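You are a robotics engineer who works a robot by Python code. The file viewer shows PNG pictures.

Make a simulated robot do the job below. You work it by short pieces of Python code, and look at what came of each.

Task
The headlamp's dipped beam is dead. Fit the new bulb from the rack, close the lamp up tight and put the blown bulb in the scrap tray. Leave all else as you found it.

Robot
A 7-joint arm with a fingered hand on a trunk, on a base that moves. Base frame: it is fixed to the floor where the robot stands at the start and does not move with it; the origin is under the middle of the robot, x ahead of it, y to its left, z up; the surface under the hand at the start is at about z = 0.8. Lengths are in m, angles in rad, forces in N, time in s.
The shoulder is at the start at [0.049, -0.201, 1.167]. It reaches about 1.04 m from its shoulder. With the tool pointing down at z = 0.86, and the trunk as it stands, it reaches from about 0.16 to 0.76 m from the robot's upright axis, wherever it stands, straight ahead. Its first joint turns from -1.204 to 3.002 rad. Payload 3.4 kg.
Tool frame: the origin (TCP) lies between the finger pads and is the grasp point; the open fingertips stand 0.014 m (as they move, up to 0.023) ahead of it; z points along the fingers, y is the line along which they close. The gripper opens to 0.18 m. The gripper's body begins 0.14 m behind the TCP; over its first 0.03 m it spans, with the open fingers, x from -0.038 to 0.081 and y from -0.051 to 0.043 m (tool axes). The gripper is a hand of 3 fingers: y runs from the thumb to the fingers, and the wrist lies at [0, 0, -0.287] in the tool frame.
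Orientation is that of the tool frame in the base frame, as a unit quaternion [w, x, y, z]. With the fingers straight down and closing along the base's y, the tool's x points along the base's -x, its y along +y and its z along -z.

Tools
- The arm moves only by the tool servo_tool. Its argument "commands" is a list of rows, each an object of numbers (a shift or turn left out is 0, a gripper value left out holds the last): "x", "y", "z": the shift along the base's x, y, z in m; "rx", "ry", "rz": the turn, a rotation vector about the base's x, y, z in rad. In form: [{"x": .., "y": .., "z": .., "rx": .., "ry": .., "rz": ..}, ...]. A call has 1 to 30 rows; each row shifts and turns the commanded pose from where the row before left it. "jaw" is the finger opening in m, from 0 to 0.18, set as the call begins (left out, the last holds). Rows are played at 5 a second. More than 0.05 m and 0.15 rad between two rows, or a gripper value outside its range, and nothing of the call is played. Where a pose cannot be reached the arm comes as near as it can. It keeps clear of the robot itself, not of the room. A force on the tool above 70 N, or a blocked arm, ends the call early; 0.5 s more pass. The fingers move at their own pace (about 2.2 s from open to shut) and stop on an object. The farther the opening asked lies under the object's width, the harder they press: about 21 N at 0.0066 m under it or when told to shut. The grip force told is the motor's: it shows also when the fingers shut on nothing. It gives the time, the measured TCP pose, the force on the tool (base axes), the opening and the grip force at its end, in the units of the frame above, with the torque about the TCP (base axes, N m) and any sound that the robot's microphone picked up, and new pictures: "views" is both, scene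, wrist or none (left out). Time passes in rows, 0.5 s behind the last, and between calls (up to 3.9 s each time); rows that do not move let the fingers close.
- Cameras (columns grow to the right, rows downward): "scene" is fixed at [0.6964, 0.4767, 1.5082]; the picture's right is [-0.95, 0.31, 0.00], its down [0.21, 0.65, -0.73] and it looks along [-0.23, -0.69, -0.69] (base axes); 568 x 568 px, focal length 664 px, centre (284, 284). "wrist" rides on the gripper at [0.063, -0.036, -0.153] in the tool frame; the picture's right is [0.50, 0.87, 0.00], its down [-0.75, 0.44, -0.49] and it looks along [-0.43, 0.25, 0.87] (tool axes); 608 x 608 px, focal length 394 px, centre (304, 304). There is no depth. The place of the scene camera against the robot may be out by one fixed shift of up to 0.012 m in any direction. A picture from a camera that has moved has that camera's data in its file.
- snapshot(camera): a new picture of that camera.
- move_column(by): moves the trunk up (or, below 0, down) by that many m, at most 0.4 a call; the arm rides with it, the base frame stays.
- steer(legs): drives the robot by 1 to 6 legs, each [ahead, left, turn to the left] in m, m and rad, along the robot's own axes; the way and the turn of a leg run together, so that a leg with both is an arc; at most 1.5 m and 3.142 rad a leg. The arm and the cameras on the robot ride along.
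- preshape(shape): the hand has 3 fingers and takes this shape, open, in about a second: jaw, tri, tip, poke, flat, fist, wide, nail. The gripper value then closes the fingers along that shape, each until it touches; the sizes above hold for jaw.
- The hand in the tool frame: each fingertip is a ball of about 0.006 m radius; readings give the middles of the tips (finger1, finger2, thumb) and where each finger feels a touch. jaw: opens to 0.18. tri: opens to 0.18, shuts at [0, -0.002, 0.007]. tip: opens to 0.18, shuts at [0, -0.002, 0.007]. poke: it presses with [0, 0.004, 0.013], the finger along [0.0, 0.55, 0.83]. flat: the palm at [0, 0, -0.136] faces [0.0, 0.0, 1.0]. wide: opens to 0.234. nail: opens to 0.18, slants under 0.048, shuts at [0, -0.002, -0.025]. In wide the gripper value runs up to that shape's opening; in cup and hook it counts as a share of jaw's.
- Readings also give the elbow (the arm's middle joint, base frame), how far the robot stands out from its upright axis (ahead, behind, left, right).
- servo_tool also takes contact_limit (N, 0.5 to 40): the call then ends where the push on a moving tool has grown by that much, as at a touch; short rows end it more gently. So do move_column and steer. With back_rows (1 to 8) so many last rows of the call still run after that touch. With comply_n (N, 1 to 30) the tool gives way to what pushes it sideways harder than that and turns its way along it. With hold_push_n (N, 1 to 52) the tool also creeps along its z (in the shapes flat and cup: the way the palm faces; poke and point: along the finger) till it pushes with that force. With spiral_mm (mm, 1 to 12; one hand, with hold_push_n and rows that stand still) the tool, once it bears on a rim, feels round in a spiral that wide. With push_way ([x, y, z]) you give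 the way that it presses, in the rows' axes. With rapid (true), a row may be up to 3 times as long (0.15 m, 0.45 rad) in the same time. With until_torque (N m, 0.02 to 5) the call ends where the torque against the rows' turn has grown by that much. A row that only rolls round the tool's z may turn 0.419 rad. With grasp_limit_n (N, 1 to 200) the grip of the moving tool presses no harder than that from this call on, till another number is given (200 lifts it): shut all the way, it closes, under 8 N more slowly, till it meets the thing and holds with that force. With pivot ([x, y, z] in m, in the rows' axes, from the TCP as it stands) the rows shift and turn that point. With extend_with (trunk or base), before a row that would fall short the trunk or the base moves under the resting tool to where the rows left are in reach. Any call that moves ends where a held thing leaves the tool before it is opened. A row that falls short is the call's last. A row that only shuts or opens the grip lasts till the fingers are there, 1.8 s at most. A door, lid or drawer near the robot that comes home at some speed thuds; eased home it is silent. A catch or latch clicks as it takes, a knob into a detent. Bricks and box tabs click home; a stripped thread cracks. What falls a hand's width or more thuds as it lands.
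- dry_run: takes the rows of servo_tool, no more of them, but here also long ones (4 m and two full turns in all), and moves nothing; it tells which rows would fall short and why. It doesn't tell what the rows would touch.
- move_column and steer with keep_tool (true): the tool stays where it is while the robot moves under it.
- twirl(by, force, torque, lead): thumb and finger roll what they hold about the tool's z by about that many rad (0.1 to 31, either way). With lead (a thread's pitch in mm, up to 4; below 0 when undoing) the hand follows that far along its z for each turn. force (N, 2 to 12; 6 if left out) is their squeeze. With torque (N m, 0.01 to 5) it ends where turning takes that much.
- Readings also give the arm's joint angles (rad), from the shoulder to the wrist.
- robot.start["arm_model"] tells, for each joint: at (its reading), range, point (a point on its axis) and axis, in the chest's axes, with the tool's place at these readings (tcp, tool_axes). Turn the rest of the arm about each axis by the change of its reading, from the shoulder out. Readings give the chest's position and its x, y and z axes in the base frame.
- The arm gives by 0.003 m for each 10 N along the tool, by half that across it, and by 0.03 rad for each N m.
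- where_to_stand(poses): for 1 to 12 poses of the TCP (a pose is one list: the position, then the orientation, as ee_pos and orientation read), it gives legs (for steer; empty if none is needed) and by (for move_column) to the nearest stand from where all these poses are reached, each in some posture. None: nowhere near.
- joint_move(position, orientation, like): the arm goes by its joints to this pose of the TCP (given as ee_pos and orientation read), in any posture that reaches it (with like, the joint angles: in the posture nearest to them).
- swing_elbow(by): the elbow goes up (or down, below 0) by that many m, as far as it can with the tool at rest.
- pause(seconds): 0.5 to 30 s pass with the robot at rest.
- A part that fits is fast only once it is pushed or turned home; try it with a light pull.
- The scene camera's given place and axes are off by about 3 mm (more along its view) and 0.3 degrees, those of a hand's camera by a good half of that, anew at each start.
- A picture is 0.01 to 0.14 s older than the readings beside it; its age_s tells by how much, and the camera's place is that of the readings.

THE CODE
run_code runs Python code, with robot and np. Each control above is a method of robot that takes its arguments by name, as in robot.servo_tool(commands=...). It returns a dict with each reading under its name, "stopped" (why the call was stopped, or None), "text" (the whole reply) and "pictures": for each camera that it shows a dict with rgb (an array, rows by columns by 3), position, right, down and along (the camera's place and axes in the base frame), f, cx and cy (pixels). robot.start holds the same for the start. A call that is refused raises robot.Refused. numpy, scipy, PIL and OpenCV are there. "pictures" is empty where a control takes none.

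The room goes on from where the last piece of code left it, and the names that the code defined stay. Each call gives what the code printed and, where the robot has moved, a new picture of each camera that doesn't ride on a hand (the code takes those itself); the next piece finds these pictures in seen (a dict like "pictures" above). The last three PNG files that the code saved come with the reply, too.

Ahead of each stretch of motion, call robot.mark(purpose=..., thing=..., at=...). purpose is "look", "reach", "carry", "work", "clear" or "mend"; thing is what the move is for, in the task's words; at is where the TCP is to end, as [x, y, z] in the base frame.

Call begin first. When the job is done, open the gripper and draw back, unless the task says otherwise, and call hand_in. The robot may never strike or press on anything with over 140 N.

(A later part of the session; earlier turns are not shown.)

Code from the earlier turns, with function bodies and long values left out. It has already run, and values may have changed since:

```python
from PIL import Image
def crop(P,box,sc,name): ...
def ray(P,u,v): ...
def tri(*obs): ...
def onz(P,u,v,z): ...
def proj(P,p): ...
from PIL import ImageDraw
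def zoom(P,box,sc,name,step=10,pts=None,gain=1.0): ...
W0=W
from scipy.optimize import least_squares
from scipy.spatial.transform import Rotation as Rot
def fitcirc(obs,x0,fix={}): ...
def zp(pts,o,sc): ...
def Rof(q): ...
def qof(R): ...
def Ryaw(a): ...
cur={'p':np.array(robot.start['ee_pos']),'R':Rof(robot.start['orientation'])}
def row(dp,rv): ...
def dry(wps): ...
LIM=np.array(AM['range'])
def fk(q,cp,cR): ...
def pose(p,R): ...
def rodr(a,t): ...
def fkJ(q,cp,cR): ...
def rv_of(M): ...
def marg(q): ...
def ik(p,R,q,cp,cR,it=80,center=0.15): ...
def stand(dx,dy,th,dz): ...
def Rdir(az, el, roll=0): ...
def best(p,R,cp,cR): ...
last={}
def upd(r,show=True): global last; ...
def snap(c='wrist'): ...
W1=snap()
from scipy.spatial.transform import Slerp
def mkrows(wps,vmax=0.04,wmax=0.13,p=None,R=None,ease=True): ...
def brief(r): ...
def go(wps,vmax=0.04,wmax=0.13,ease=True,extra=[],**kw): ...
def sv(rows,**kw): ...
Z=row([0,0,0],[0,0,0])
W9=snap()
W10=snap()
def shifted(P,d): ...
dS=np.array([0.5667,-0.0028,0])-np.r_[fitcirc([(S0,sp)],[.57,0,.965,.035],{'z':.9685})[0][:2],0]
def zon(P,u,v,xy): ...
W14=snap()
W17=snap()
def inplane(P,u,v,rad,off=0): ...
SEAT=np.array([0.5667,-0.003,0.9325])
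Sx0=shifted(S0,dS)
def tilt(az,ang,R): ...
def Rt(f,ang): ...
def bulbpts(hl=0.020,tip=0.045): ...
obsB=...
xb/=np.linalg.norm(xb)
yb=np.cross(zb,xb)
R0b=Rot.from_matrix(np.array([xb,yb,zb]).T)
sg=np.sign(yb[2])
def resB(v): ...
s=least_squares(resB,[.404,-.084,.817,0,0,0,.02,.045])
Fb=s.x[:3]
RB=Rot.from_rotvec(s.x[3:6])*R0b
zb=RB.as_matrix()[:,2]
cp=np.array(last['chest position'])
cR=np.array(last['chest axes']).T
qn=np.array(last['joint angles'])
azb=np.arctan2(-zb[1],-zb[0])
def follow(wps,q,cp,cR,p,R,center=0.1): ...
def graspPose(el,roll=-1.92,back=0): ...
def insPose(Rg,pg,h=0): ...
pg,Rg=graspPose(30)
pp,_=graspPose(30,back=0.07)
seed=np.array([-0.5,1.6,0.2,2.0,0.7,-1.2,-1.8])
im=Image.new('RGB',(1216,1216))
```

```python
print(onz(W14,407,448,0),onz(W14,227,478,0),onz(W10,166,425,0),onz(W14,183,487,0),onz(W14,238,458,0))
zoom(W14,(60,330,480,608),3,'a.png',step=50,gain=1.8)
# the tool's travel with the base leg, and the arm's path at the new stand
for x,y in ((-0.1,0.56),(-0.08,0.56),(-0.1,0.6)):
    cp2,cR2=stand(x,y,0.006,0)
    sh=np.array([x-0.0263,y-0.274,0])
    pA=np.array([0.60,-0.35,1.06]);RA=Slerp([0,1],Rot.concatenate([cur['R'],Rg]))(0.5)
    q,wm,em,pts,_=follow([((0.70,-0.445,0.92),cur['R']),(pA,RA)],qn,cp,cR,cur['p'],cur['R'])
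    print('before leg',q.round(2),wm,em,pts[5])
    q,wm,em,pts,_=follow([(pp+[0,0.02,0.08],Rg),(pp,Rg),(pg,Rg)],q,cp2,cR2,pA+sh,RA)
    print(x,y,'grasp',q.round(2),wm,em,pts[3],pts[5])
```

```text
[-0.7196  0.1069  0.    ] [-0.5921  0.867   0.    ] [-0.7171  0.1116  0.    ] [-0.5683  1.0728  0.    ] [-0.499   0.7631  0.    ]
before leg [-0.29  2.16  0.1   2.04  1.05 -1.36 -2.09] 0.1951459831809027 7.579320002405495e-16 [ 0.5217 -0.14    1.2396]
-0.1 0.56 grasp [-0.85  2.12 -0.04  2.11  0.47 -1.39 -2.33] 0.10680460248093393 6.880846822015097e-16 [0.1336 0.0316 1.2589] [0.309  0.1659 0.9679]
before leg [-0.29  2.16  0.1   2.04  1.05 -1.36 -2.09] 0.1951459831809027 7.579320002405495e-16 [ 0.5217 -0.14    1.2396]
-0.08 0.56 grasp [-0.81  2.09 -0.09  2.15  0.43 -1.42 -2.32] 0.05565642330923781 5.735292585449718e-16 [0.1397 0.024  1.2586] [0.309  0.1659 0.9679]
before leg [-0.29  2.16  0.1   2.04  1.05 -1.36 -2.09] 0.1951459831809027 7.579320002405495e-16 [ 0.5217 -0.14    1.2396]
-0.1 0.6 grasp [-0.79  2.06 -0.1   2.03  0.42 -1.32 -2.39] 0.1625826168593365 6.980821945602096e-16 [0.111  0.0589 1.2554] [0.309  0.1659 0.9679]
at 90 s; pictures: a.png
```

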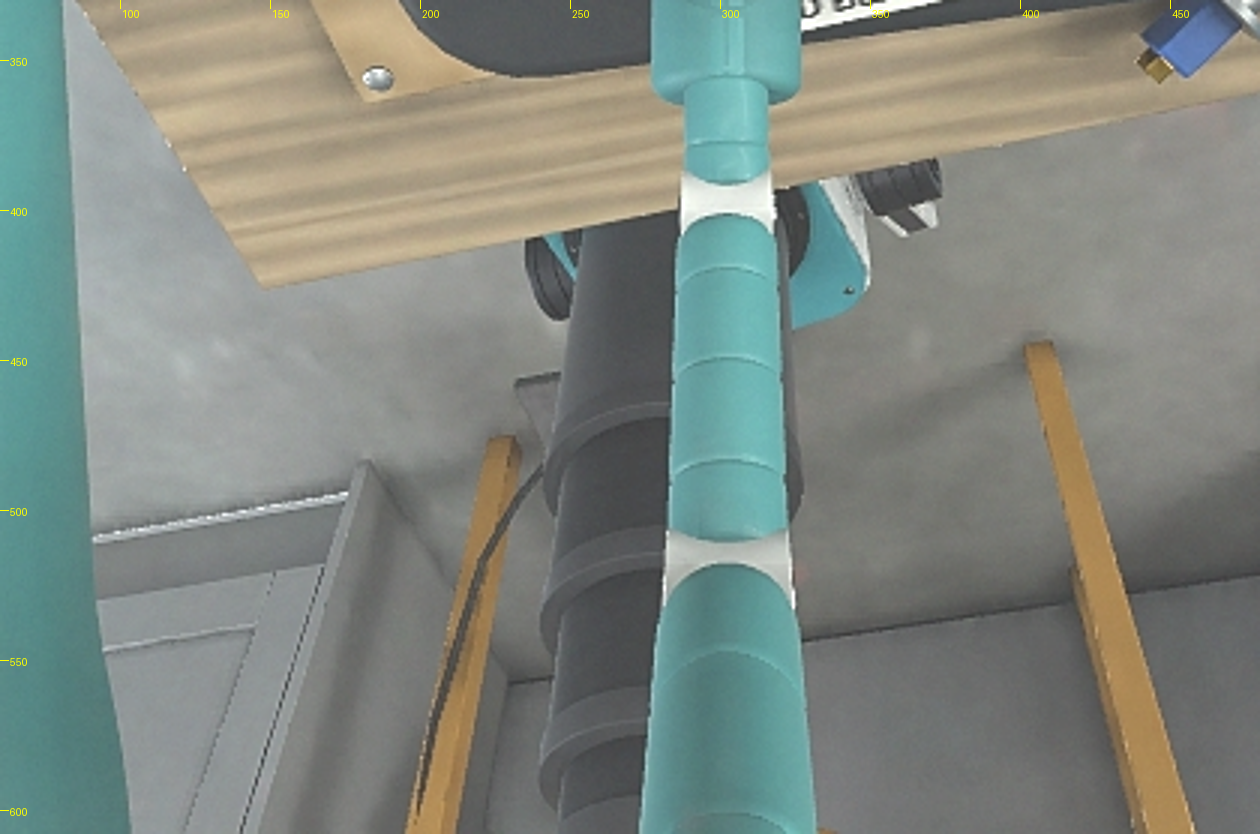

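```python
sh=np.array([-0.09-0.0263,0.55-0.274,0])
RA=Rdir(azb,np.radians(42),-1.92);pA=np.array([0.43,-0.07,1.04])-sh
slA=Slerp([0,1],Rot.concatenate([cur['R'],RA]))
wA=[((0.705,-0.45,0.90),cur['R']),((0.68,-0.43,0.96),slA(0.2)),((0.60,-0.38,1.02),slA(0.65)),(pA,RA)]
for el in (26,30):
    pg,Rg=graspPose(el);pp,_=graspPose(el,back=0.055)
    print(dry(wA+[(pp+[0,0,0.04]-sh,Rg),(pp-sh,Rg),(pg-sh,Rg),(pg-sh+[0,0,0.1],Rg)])['text'])
```

```text
every row is in reach
fingertips at the last pose, as now bent (base frame): [[0.515, -0.359, 0.945], [0.494, -0.348, 0.906], [0.537, -0.335, 0.913]]
every row is in reach
fingertips at the last pose, as now bent (base frame): [[0.515, -0.36, 0.944], [0.493, -0.347, 0.906], [0.536, -0.335, 0.913]]
at 90 s; pictures: scene
```

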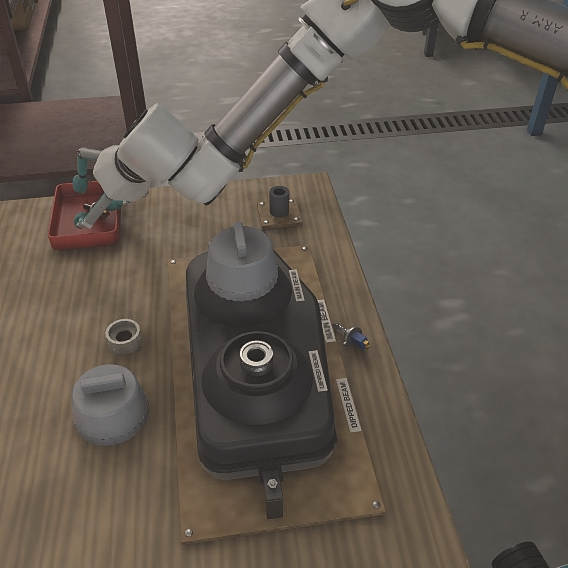

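```python
robot.mark(purpose='reach',thing='new bulb',at=[0.43,-0.07,1.04])
r=go(wA,vmax=0.04,wmax=0.14,jaw=0.03)
r=upd(robot.steer(legs=[[-0.1145,0.2767,0]]))
W24=snap(); zoom(W24,(0,0,608,608),2,'a.png',step=50,gain=1.3)
```

```text
t 93.4 stop: None pos [0.5431, -0.3437, 1.0398] z [ 0.262 -0.693 -0.672] yaw 2.423 F [0.0, -0.3, 0.7] T [0.02, 0.01, -0.01] gap 0.0282 grip 0.1 q [-0.084, 2.382, -0.237, 2.21, 1.136, -1.108, -2.85]
    fingertips: [[0.0197, 0.0106, 0.0081], [-0.0184, 0.011, 0.0071], [0.0006, -0.0207, 0.0082]]
    joints allow a turn about the tool's z of: [6.109, -0.175]
t: 96.1
ee_pos: [0.4263, -0.0675, 1.039]
orientation: [0.287, 0.83, -0.383, 0.288]
wrist_force: [-0.5, -0.8, -0.3]
ft_torque: [-0.02, -0.04, -0.01]
finger_gap: 0.0282
gripper_force: 0.1
shape: jaw
fingertips: [[0.0197, 0.0106, 0.0081], [-0.0184, 0.011, 0.0071], [0.0006, -0.0207, 0.0082]]
joint angles: [-0.089, 2.368, -0.229, 2.208, 1.129, -1.124, -2.855]
elbow: [0.0429, 0.081, 1.4316]
trunk travel left (down, up): [-0.277, 0.266]
robot x, y, heading: [-0.0884, 0.5499, 0.001]
stands out: [0.558, 0.268, 0.261, 0.649]
chest position: [-0.0575, 0.5466, 1.1712]
chest axes: [[0.9954, 0.0021, -0.0962], [-0.0016, 1.0, 0.0052], [0.0963, -0.005, 0.9953]]
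at 96 s; pictures: scene, a.png
```

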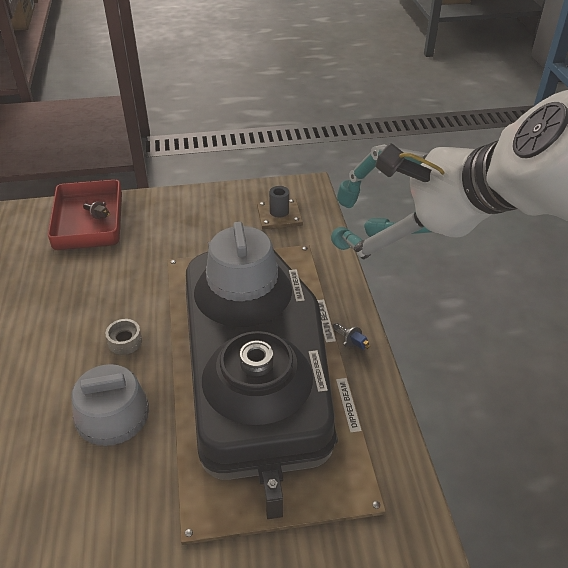

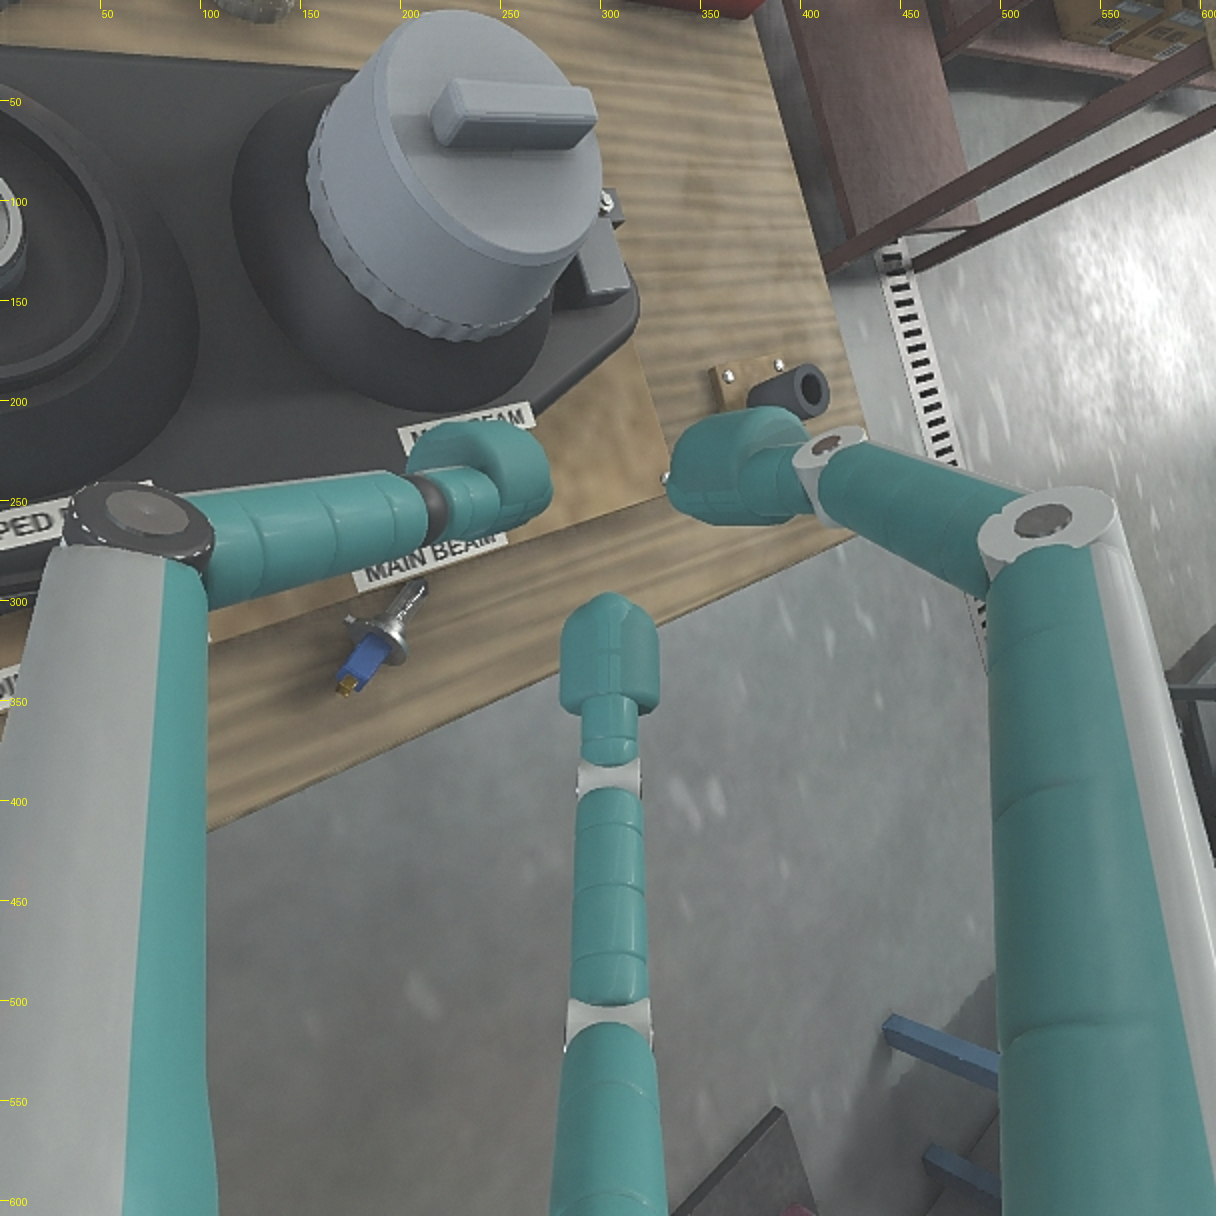

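```python
import cv2
S13=snap('scene');Sx13=shifted(S13,dS)
def teal(P,k=5):
    a=P['rgb'].astype(float);m=((a[...,1]-a[...,0])/(a[...,1]+1)>0.14)&((a[...,2]-a[...,0])/(a[...,1]+1)>0.10)&(a[...,2]<a[...,1]*1.2)
    return cv2.morphologyEx(m.astype(np.uint8),cv2.MORPH_CLOSE,np.ones((k,k),np.uint8))
def projN(P,X):
    q=X-P['position'];z=q@P['along'];return P['cx']+P['f']*(q@P['right'])/z,P['cy']+P['f']*(q@P['down'])/z
g=np.mgrid[0.010:0.062:0.001,-0.016:0.0161:0.001,-0.025:0.025:0.001].reshape(3,-1).T
keep=np.ones(len(g),bool)
def carve(P,p,R,fingers,k=5,dil=0):
    m=teal(P,k)
    if dil: m=cv2.dilate(m,np.ones((3,3),np.uint8),iterations=dil)
    ok=np.ones(len(g),bool)
    for a in fingers:
        er=np.array([np.cos(a),np.sin(a),0]);et=np.array([-np.sin(a),np.cos(a),0])
        for s_ in (1,-1):
            X=p+R.apply(g[:,:1]*er+s_*g[:,1:2]*et+g[:,2:]*np.array([0,0,1.]))
            u,v=projN(P,X);ok&=m[np.clip(v.astype(int),0,m.shape[0]-1),np.clip(u.astype(int),0,m.shape[1]-1)]>0
    return ok
fa=np.radians([30,150,270])
k1=carve(W24,cur['p'],cur['R'],[fa[1],fa[2]],k=9,dil=1)
k2=carve(Sx13,cur['p'],cur['R'],[fa[0],fa[1]],k=3,dil=1)
for nm,kk in (('wrist',k1),('both',k1&k2)):
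    V=g[kk];print(nm,len(V))
    for z in np.arange(-0.012,0.022,0.003):
        s_=V[np.abs(V[:,2]-z)<0.0005]
        if len(s_): print('  z %.3f r %.3f..%.3f w %.3f'%(z,s_[:,0].min(),s_[:,0].max(),s_[:,1].max()))
PAD=g[k1&k2]
tips=[cur['p']+cur['R'].apply(t) for t in last['fingertips']]
zoom(S13,(320,130,440,270),8,'a.png',gain=1.3,pts=tips)
zoom(W24,(190,190,430,380),5,'b.png',gain=1.3,pts=tips)
zoom(Sx13,(320,130,440,270),8,'a.png',gain=1.3,pts=tips)
```

```text
wrist 17393
  z -0.012 r 0.020..0.044 w 0.010
  z -0.009 r 0.018..0.044 w 0.010
  z -0.006 r 0.017..0.044 w 0.010
  z -0.003 r 0.016..0.044 w 0.011
  z -0.000 r 0.015..0.044 w 0.011
  z 0.003 r 0.014..0.044 w 0.010
  z 0.006 r 0.014..0.044 w 0.010
  z 0.009 r 0.016..0.044 w 0.011
  z 0.012 r 0.018..0.044 w 0.010
  z 0.015 r 0.019..0.044 w 0.010
  z 0.018 r 0.021..0.043 w 0.009
  z 0.021 r 0.023..0.042 w 0.008
both 8054
  z -0.012 r 0.020..0.036 w 0.007
  z -0.009 r 0.018..0.036 w 0.008
  z -0.006 r 0.018..0.037 w 0.009
  z -0.003 r 0.016..0.039 w 0.010
  z -0.000 r 0.015..0.039 w 0.010
  z 0.003 r 0.016..0.040 w 0.010
  z 0.006 r 0.017..0.040 w 0.010
  z 0.009 r 0.017..0.041 w 0.009
  z 0.012 r 0.021..0.042 w 0.008
  z 0.015 r 0.023..0.042 w 0.006
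  z 0.018 r 0.025..0.040 w 0.004
  z 0.021 r 0.029..0.035 w 0.002
at 96 s; pictures: b.png, a.png
```

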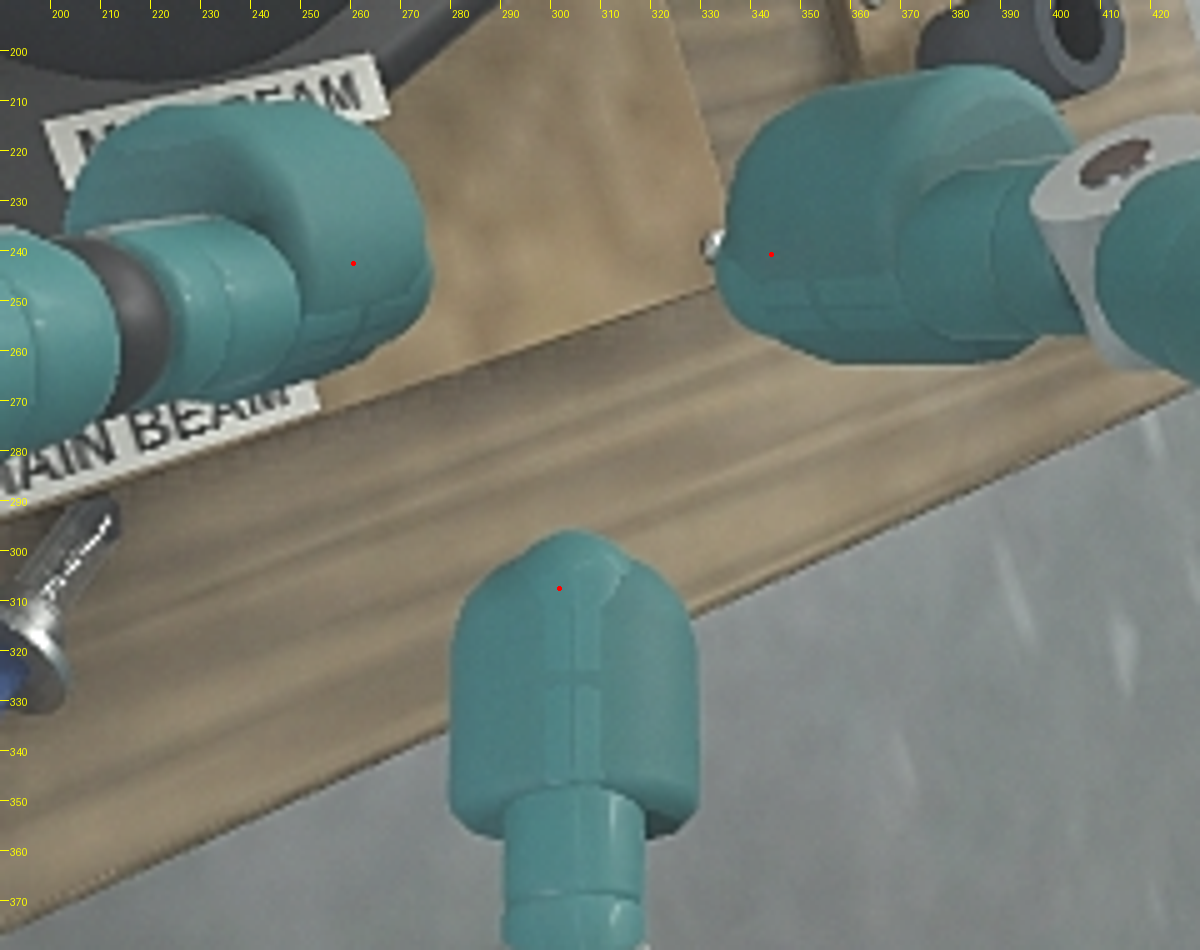

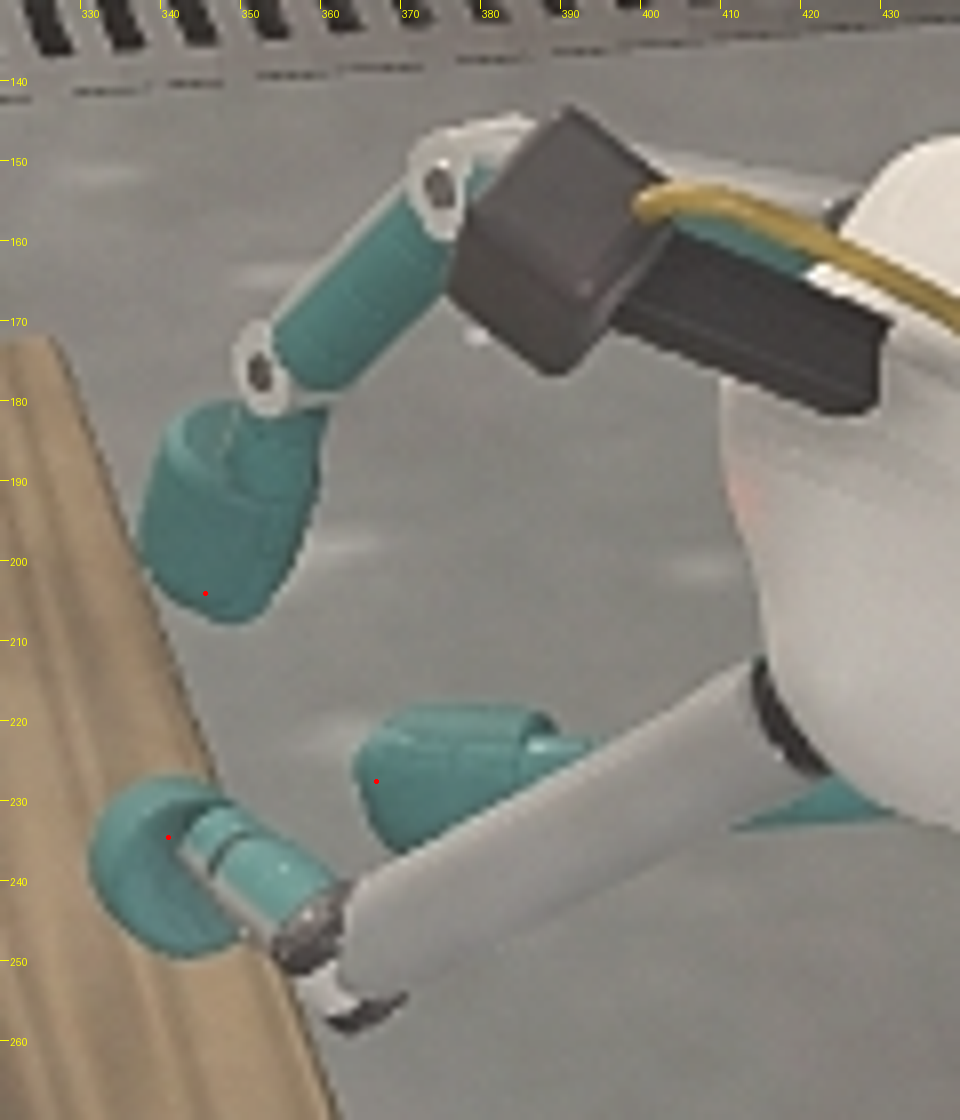

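```python
ROLL=np.radians(-115)
pg,Rg=graspPose(30,ROLL);pp,_=graspPose(30,ROLL,back=0.045)
robot.mark(purpose='reach',thing='new bulb',at=list(pg))
wps=[(pp+[0.005,0,0.08],Slerp([0,1],Rot.concatenate([cur['R'],Rg]))(0.8)),(pp+[-0.002,0.004,0.02],Rg),(pp+[0,0,0.003],Rg)]
d=dry(wps+[(pg,Rg)]);print(d['text'])
r=go(wps,vmax=0.03)
W25=snap();
def bulbwire(F,R):
    M=bulbpts(.02,.045);pts=[F+R.apply(np.array(m)*[1,sg,1]) for m in M.values()]
    return pts+[F+R.apply([.015*np.cos(a),.015*np.sin(a),0]) for a in np.arange(0,6.28,.4)]
zoom(W25,(244,190,364,310),10,'a.png',gain=1.4,pts=bulbwire(Fb,RB))
S14=snap('scene'); zoom(S14,(320,280,460,420),7,'b.png',gain=1.3)
```

```text
every row is in reach
fingertips at the last pose, as now bent (base frame): [[0.401, -0.084, 0.84], [0.38, -0.073, 0.811], [0.415, -0.063, 0.814]]
t 98.2 stop: None pos [0.3812, -0.0316, 0.8516] z [ 0.301 -0.811 -0.502] yaw 2.675 F [0.0, 0.0, 0.3] T [-0.04, -0.01, 0.01] gap 0.0282 grip 0.1 q [-0.771, 2.281, -0.133, 2.292, 0.55, -1.449, -2.257]
    fingertips: [[0.0197, 0.0106, 0.0081], [-0.0184, 0.011, 0.0071], [0.0006, -0.0207, 0.0082]]
    joints allow a turn about the tool's z of: [5.585, -0.873]
at 98 s; pictures: scene, a.png, b.png
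```

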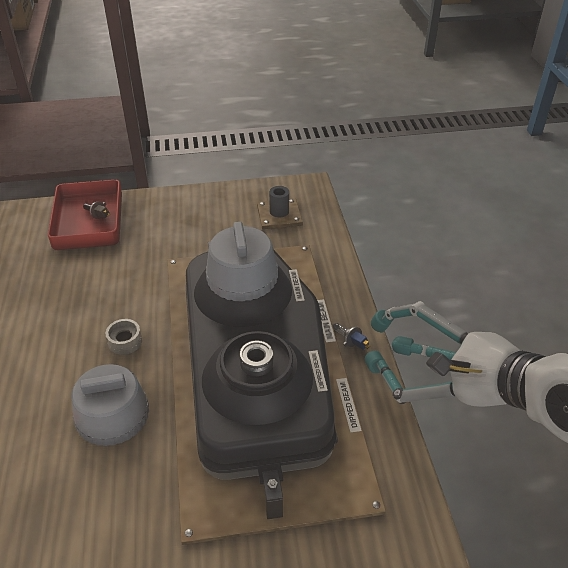

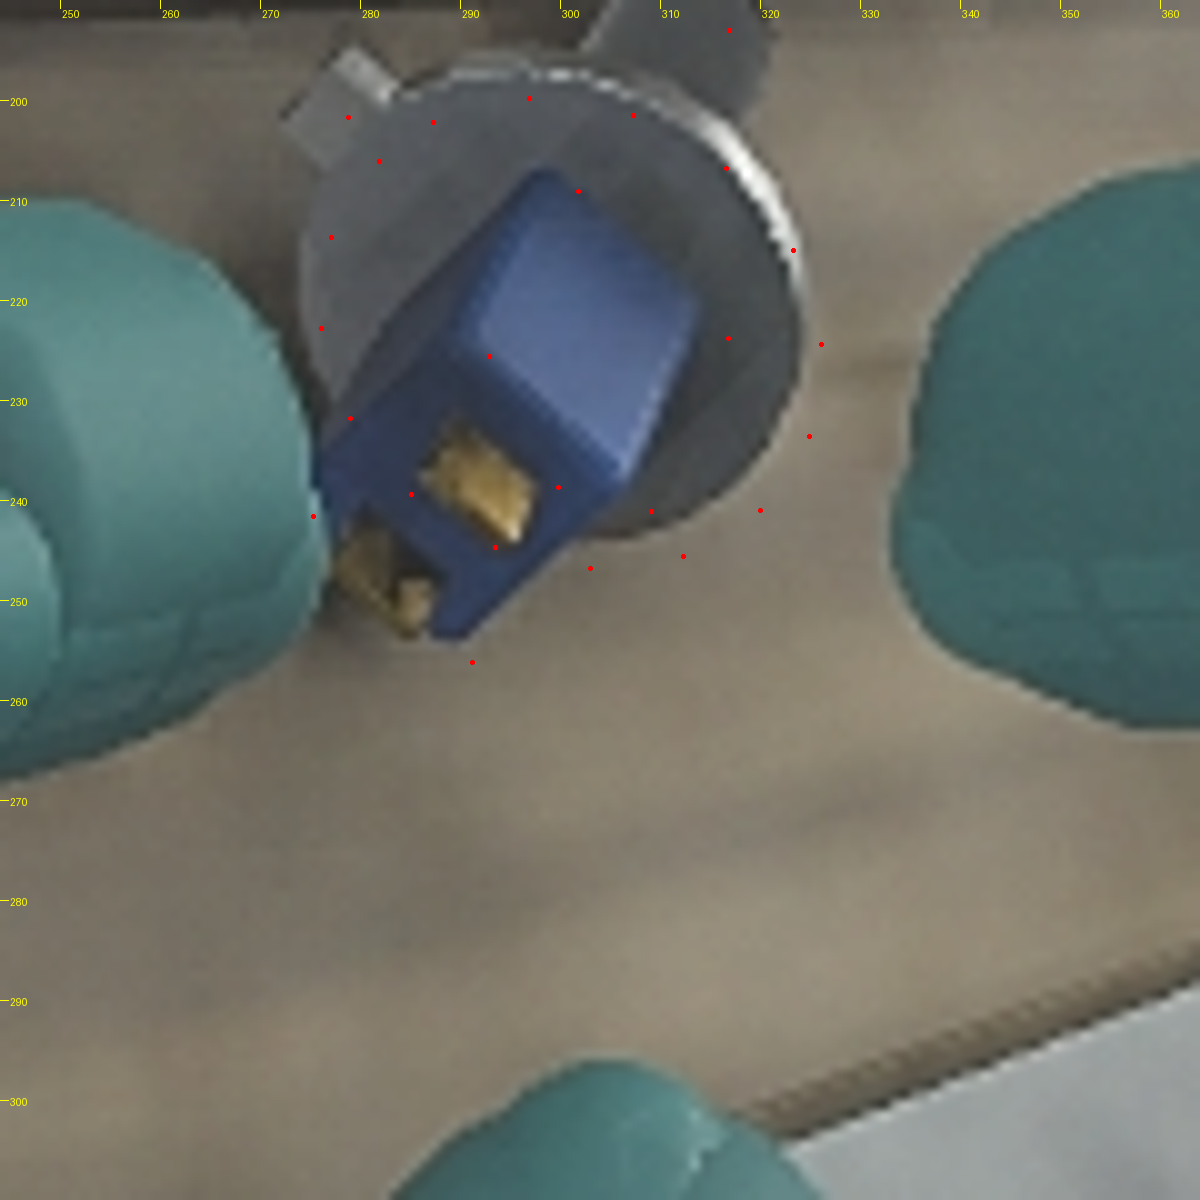

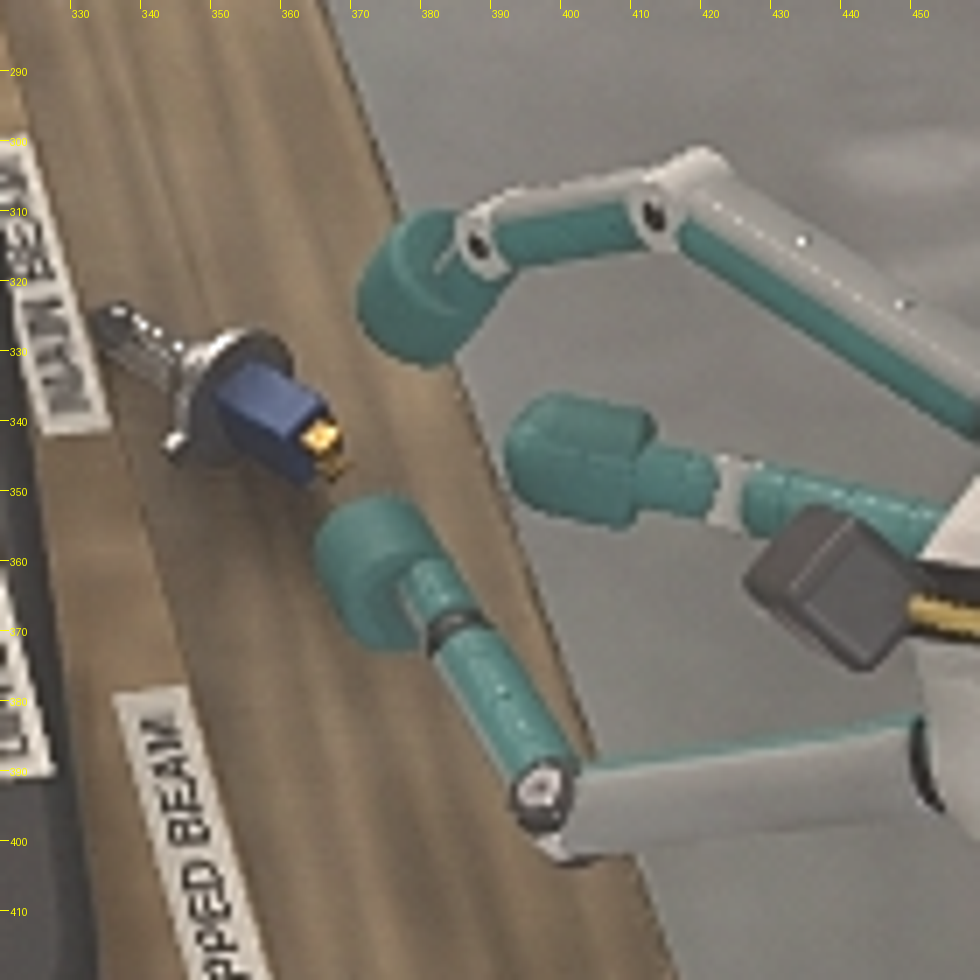

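```python
obsB2=[(W25,(244,190),10,{'f+':(545,165),'f-':(703,302),'p+':(460,340),'p-':(627,485),'pb-':(455,645),'tab':(315,85)})]
def resB2(v):
    R=Rot.from_rotvec(v[3:6])*RB;M=bulbpts(.02,.045);out=[]
    for wt,ob in ((0.3,obsB),(1,obsB2)):
        for P,o,sc,d in ob:
            for k,pp_ in d.items():
                out+=list(wt*(proj(P,v[:3]+R.apply(np.array(M[k])*[1,sg,1]))-np.array(zp([pp_],o,sc)[0])))
    return out
s=least_squares(resB2,[*Fb,0,0,0]);print(s.x,np.abs(s.fun).max())
Fb=s.x[:3];RB=Rot.from_rotvec(s.x[3:6])*RB;zb=RB.as_matrix()[:,2];azb2=np.arctan2(-zb[1],-zb[0]);print(np.degrees(azb2),RB.as_matrix())
gc=Fb+zb*0.0125;pg=gc-Rg.as_matrix()[:,2]*0.007;print(gc,pg,cur['R'].inv().apply(gc-cur['p']))
pm=pg-Rg.as_matrix()[:,2]*0.016
r=go([(pm+[0,0,0.001],Rg)],vmax=0.008,contact_limit=2)
W26=snap();zoom(W26,(244,200,364,320),9,'a.png',gain=1.4,pts=bulbwire(Fb,RB))
print(cur['R'].inv().apply(gc-cur['p']))
```

```text
[ 0.4054 -0.0827  0.8174 -0.0161  0.0125  0.023 ] 1.2345291506778722
-68.11477239135908 [[ 0.8894 -0.2778 -0.3632]
 [ 0.4085  0.1258  0.9041]
 [-0.2054 -0.9524  0.2253]]
[ 0.4009 -0.0714  0.8203] [ 0.3987 -0.0658  0.8238] [-0.0025 -0.0062  0.0539]
t 100.0 stop: None pos [0.3949, -0.0521, 0.8324] z [ 0.311 -0.806 -0.504] yaw 2.686 F [0.4, -0.5, -0.4] T [0.03, -0.02, 0.0] gap 0.0282 grip 0.0 q [-0.82, 2.272, -0.133, 2.204, 0.515, -1.386, -2.265]
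    fingertips: [[0.0197, 0.0106, 0.0081], [-0.0184, 0.011, 0.0071], [0.0006, -0.0207, 0.0082]]
    joints allow a turn about the tool's z of: [5.585, -0.873]
[-0.0009  0.0011  0.0236]
at 100 s; pictures: scene, a.png
```

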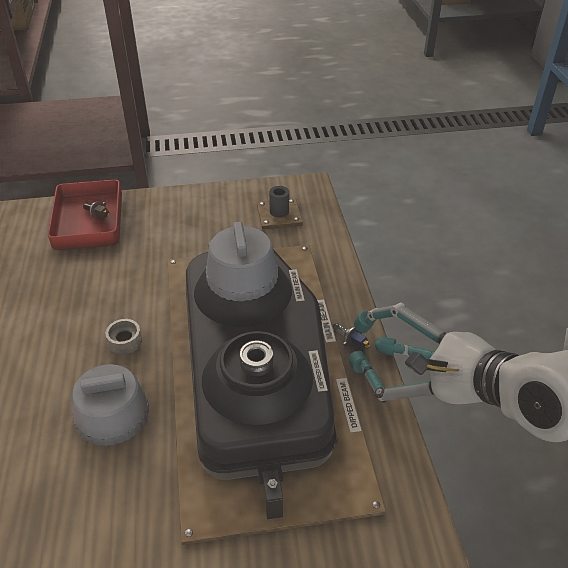

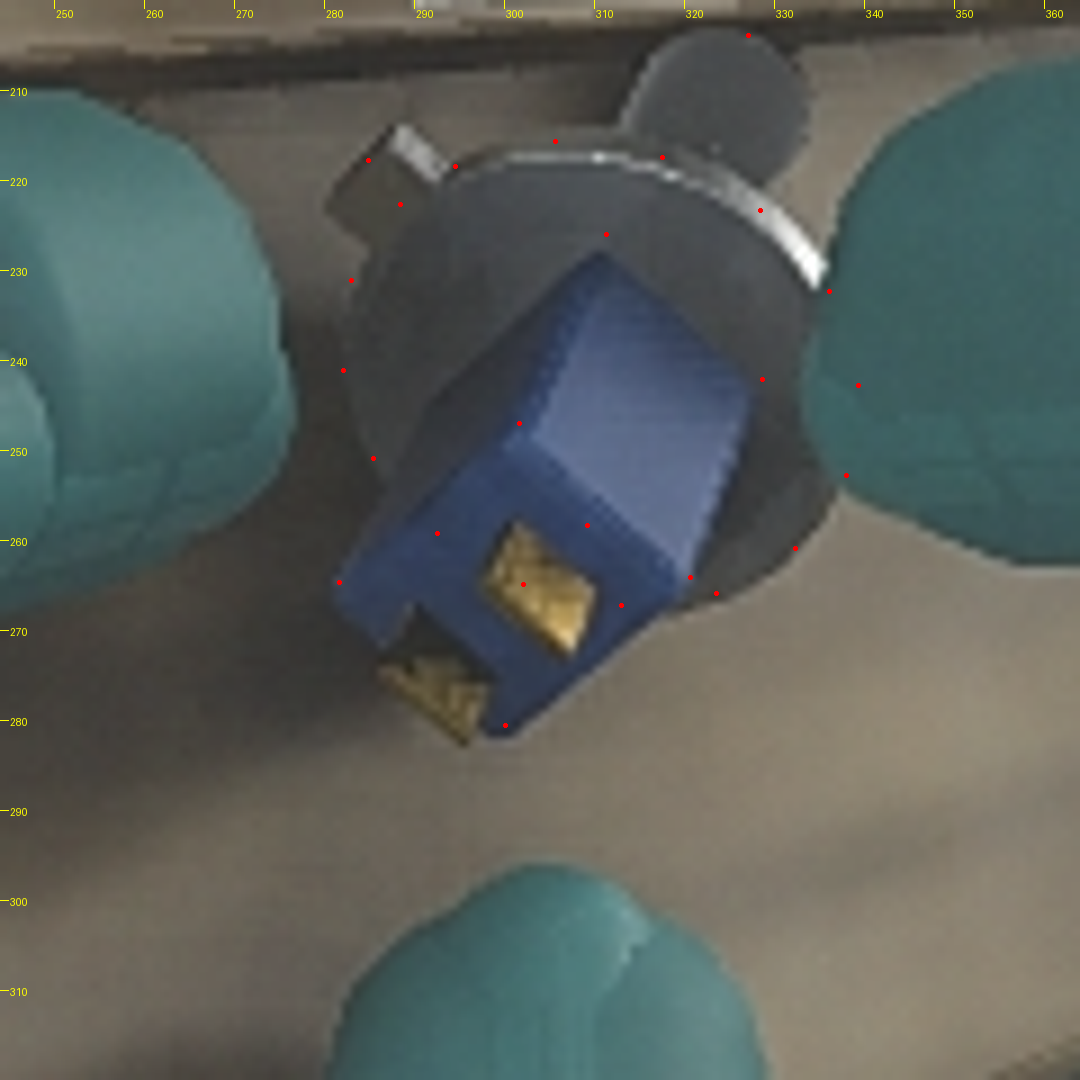

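```python
gc=gc+cur['R'].apply([-0.0007,0,0.0003]);pg=gc-Rg.as_matrix()[:,2]*0.007
r=go([(pg,Rg)],vmax=0.003,contact_limit=2,ease=False)
W27=snap();zoom(W27,(244,200,364,320),9,'a.png',gain=1.4,pts=bulbwire(Fb,RB))
print(cur['R'].inv().apply(gc-cur['p']),cur['p']-pg)
S15=snap('scene'); zoom(S15,(320,290,420,390),9,'b.png',gain=1.3)
```

```text
t 101.6 stop: None pos [0.3987, -0.0664, 0.8238] z [ 0.313 -0.809 -0.498] yaw 2.693 F [0.4, -0.1, 0.4] T [0.0, -0.02, 0.0] gap 0.0282 grip 0.1 q [-0.85, 2.267, -0.134, 2.157, 0.497, -1.36, -2.264]
    fingertips: [[0.0197, 0.0106, 0.0081], [-0.0184, 0.011, 0.0071], [0.0006, -0.0207, 0.0082]]
    joints allow a turn about the tool's z of: [5.585, -0.873]
[-0.0009 -0.0003  0.0068] [ 0.0003 -0.0006  0.0007]
at 102 s; pictures: scene, a.png, b.png
```

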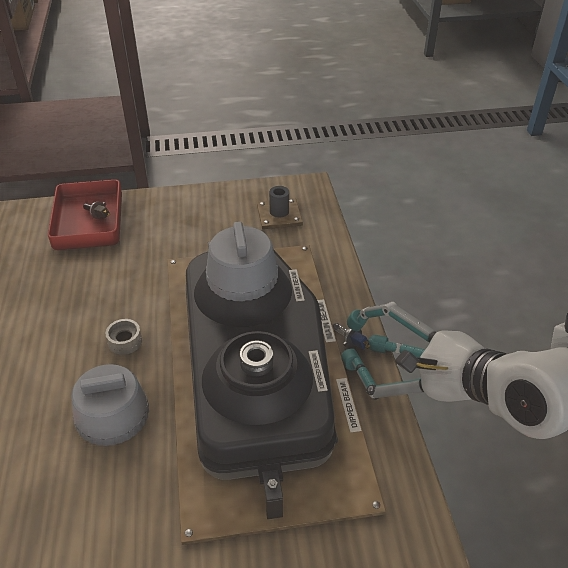

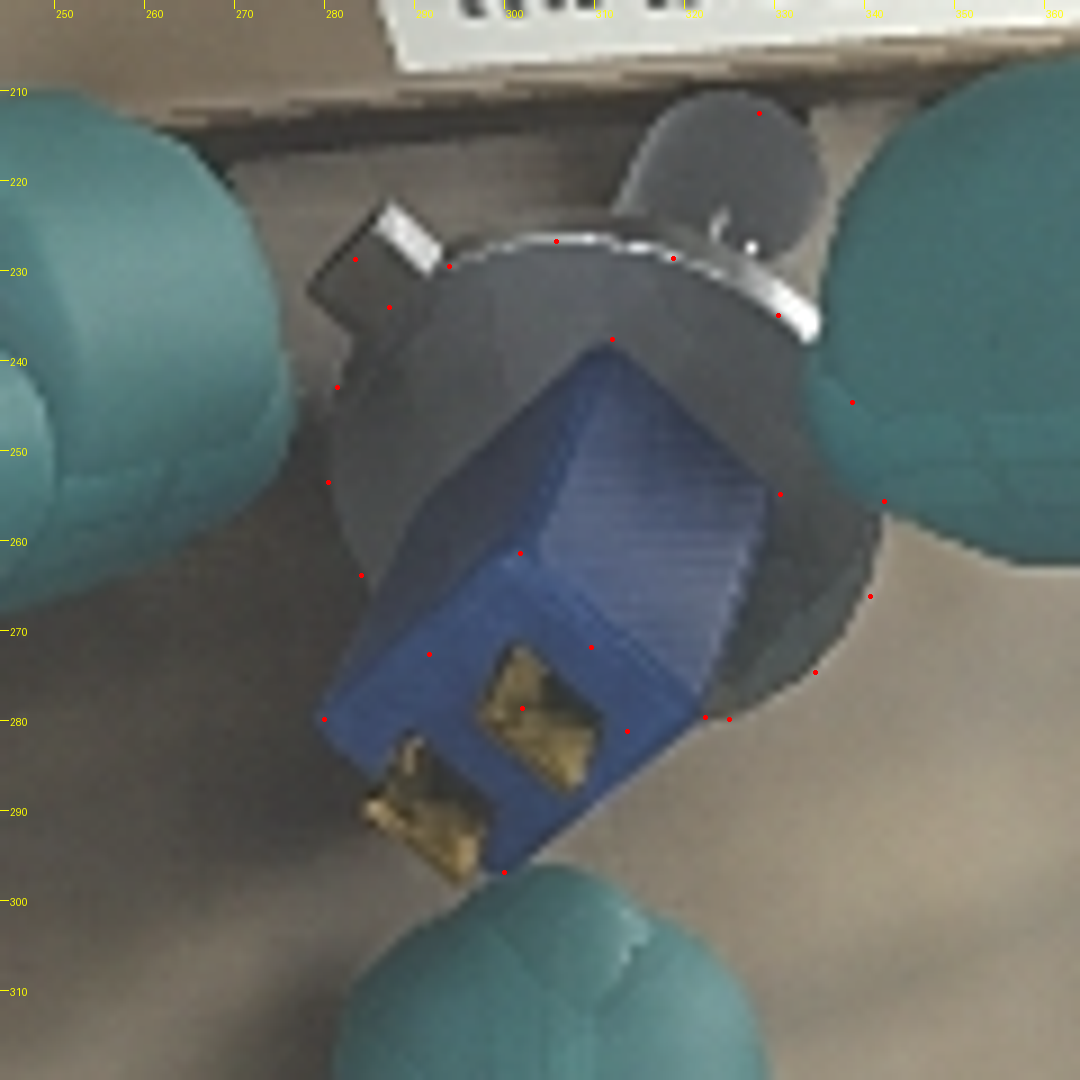

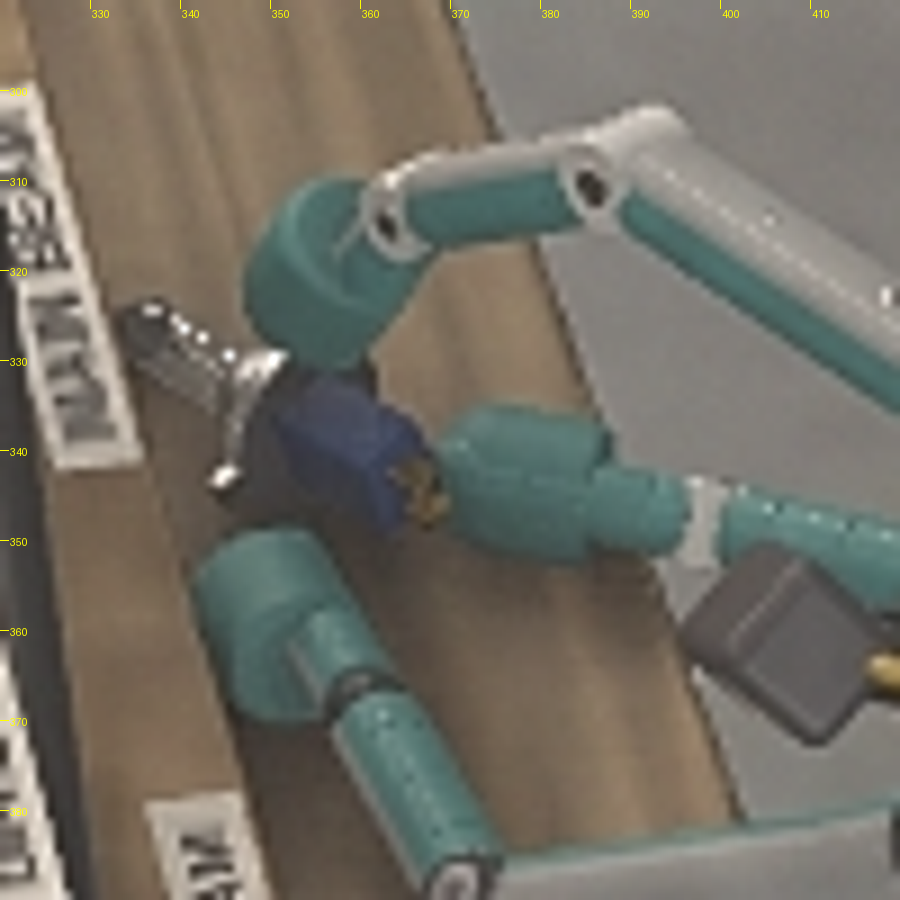

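```python
r=sv([Z]*6,jaw=0.0,grasp_limit_n=7)
W28=snap();zoom(W28,(244,200,364,320),9,'a.png',gain=1.4,pts=bulbwire(Fb,RB))
S16=snap('scene'); zoom(S16,(320,290,420,390),9,'b.png',gain=1.3)
```

```text
t 104.3 stop: None pos [0.3991, -0.0661, 0.8237] z [ 0.312 -0.811 -0.496] yaw 2.692 F [-0.9, -0.6, 1.3] T [-0.01, 0.04, -0.01] gap 0.0133 grip 4.6 q [-0.852, 2.267, -0.133, 2.157, 0.497, -1.36, -2.262]
    mean force: [-0.17, -0.06, 0.51]
    fingertips: [[0.0105, 0.0048, 0.0058], [-0.0114, 0.0087, 0.0067], [-0.0005, -0.0112, 0.0071]]
    touch: [[0.0063, 0.0039, 0.0088], [-0.0092, 0.0034, 0.0069], [-0.0013, -0.0075, 0.0058]]
    joints allow a turn about the tool's z of: [5.585, -0.873]
at 104 s; pictures: scene, a.png, b.png
```

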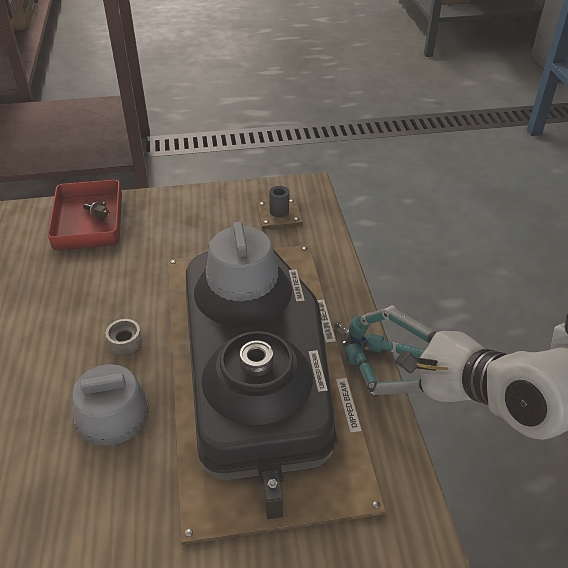

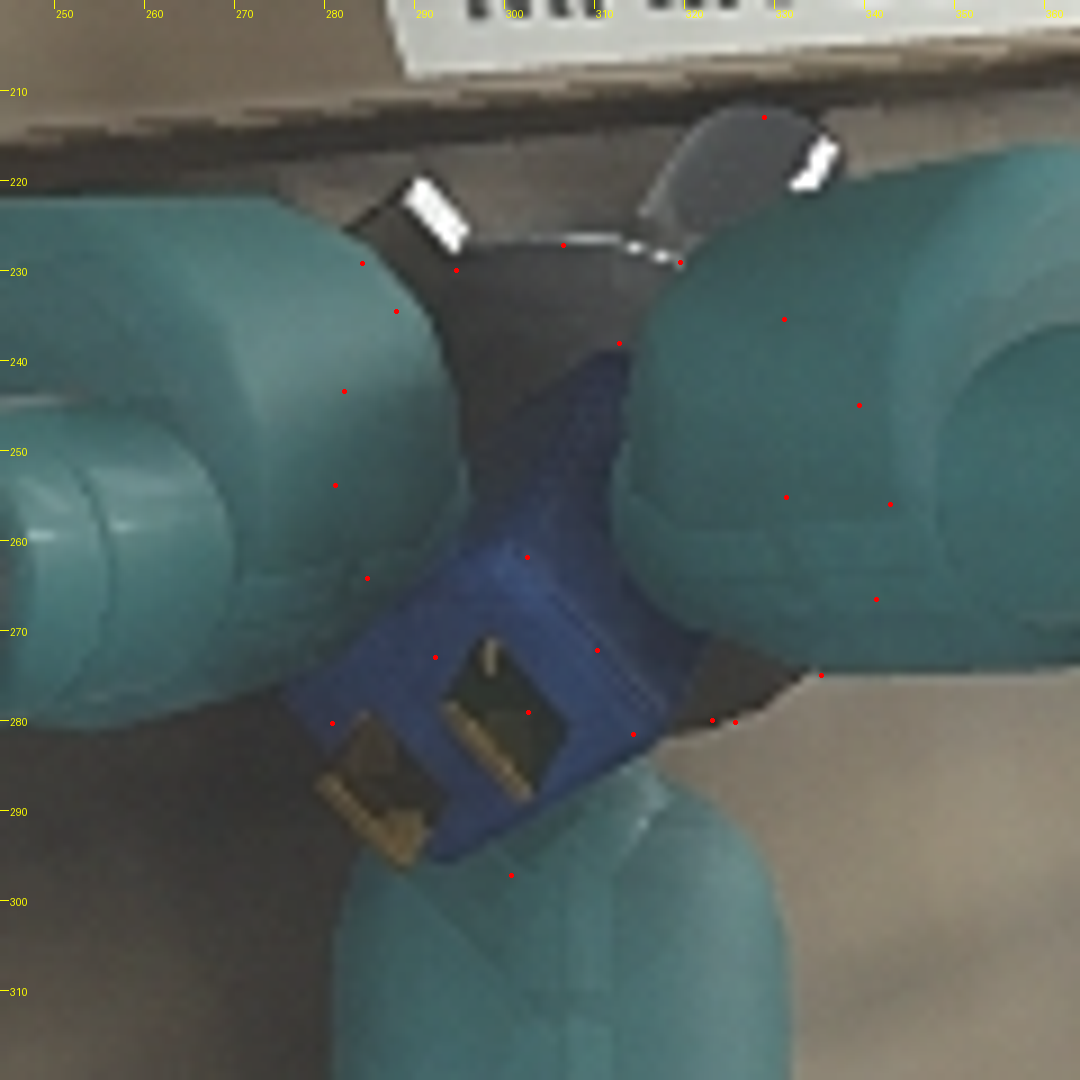

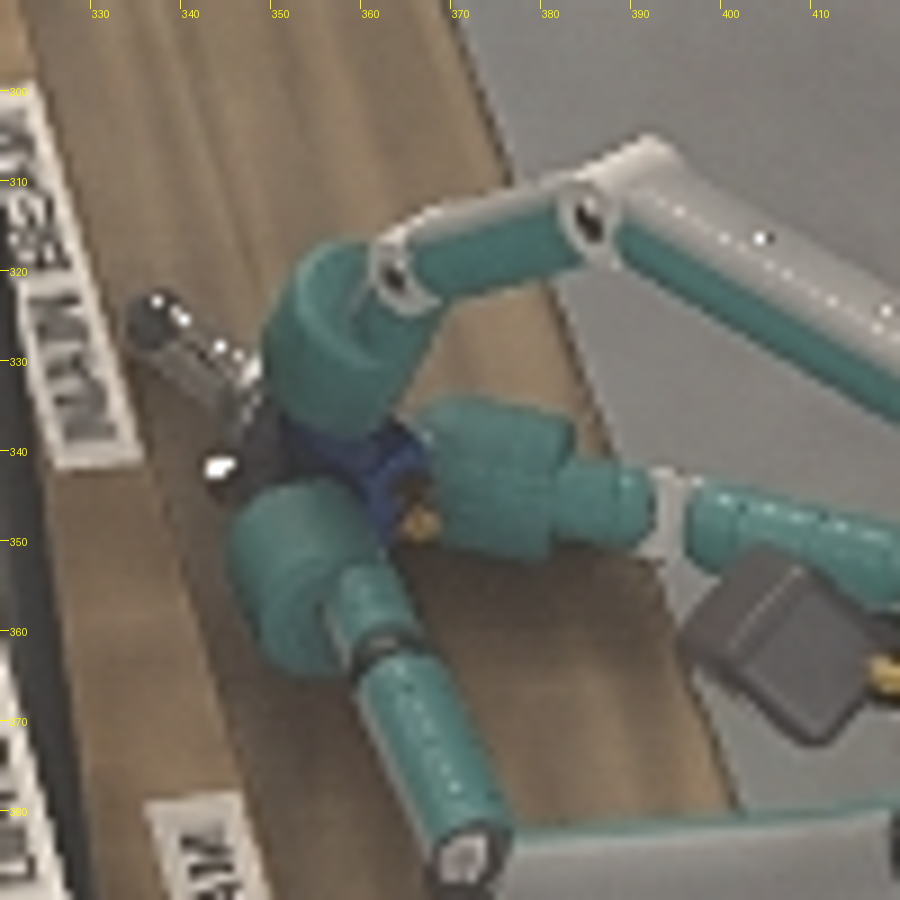

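```python
robot.mark(purpose='carry',thing='new bulb',at=[0.567,0.0,1.01])
r=sv([Z]+[row([-0.0003,0.0006,0.003],[0,0,0])]*5+[Z,Z],jaw=0.0,grasp_limit_n=10)
W29=snap();zoom(W29,(244,200,364,320),9,'a.png',gain=1.4)
S17=snap('scene'); zoom(S17,(320,280,420,380),9,'b.png',gain=1.3)
```

```text
t 106.0 stop: None pos [0.398, -0.0632, 0.8367] z [ 0.313 -0.809 -0.498] yaw 2.693 F [0.4, 0.1, 0.5] T [-0.05, -0.01, 0.03] gap 0.0129 grip 7.0 q [-0.801, 2.271, -0.154, 2.187, 0.51, -1.365, -2.278]
    mean force: [0.13, 0.39, -0.01]
    fingertips: [[0.0087, 0.0043, 0.0068], [-0.0122, 0.0053, 0.007], [-0.0005, -0.0112, 0.0071]]
    touch: [[0.0048, 0.0026, 0.0078], [-0.0098, 0.0026, 0.0068], [-0.0015, -0.0076, 0.0057]]
    joints allow a turn about the tool's z of: [5.76, -0.873]
at 106 s; pictures: scene, a.png, b.png
```

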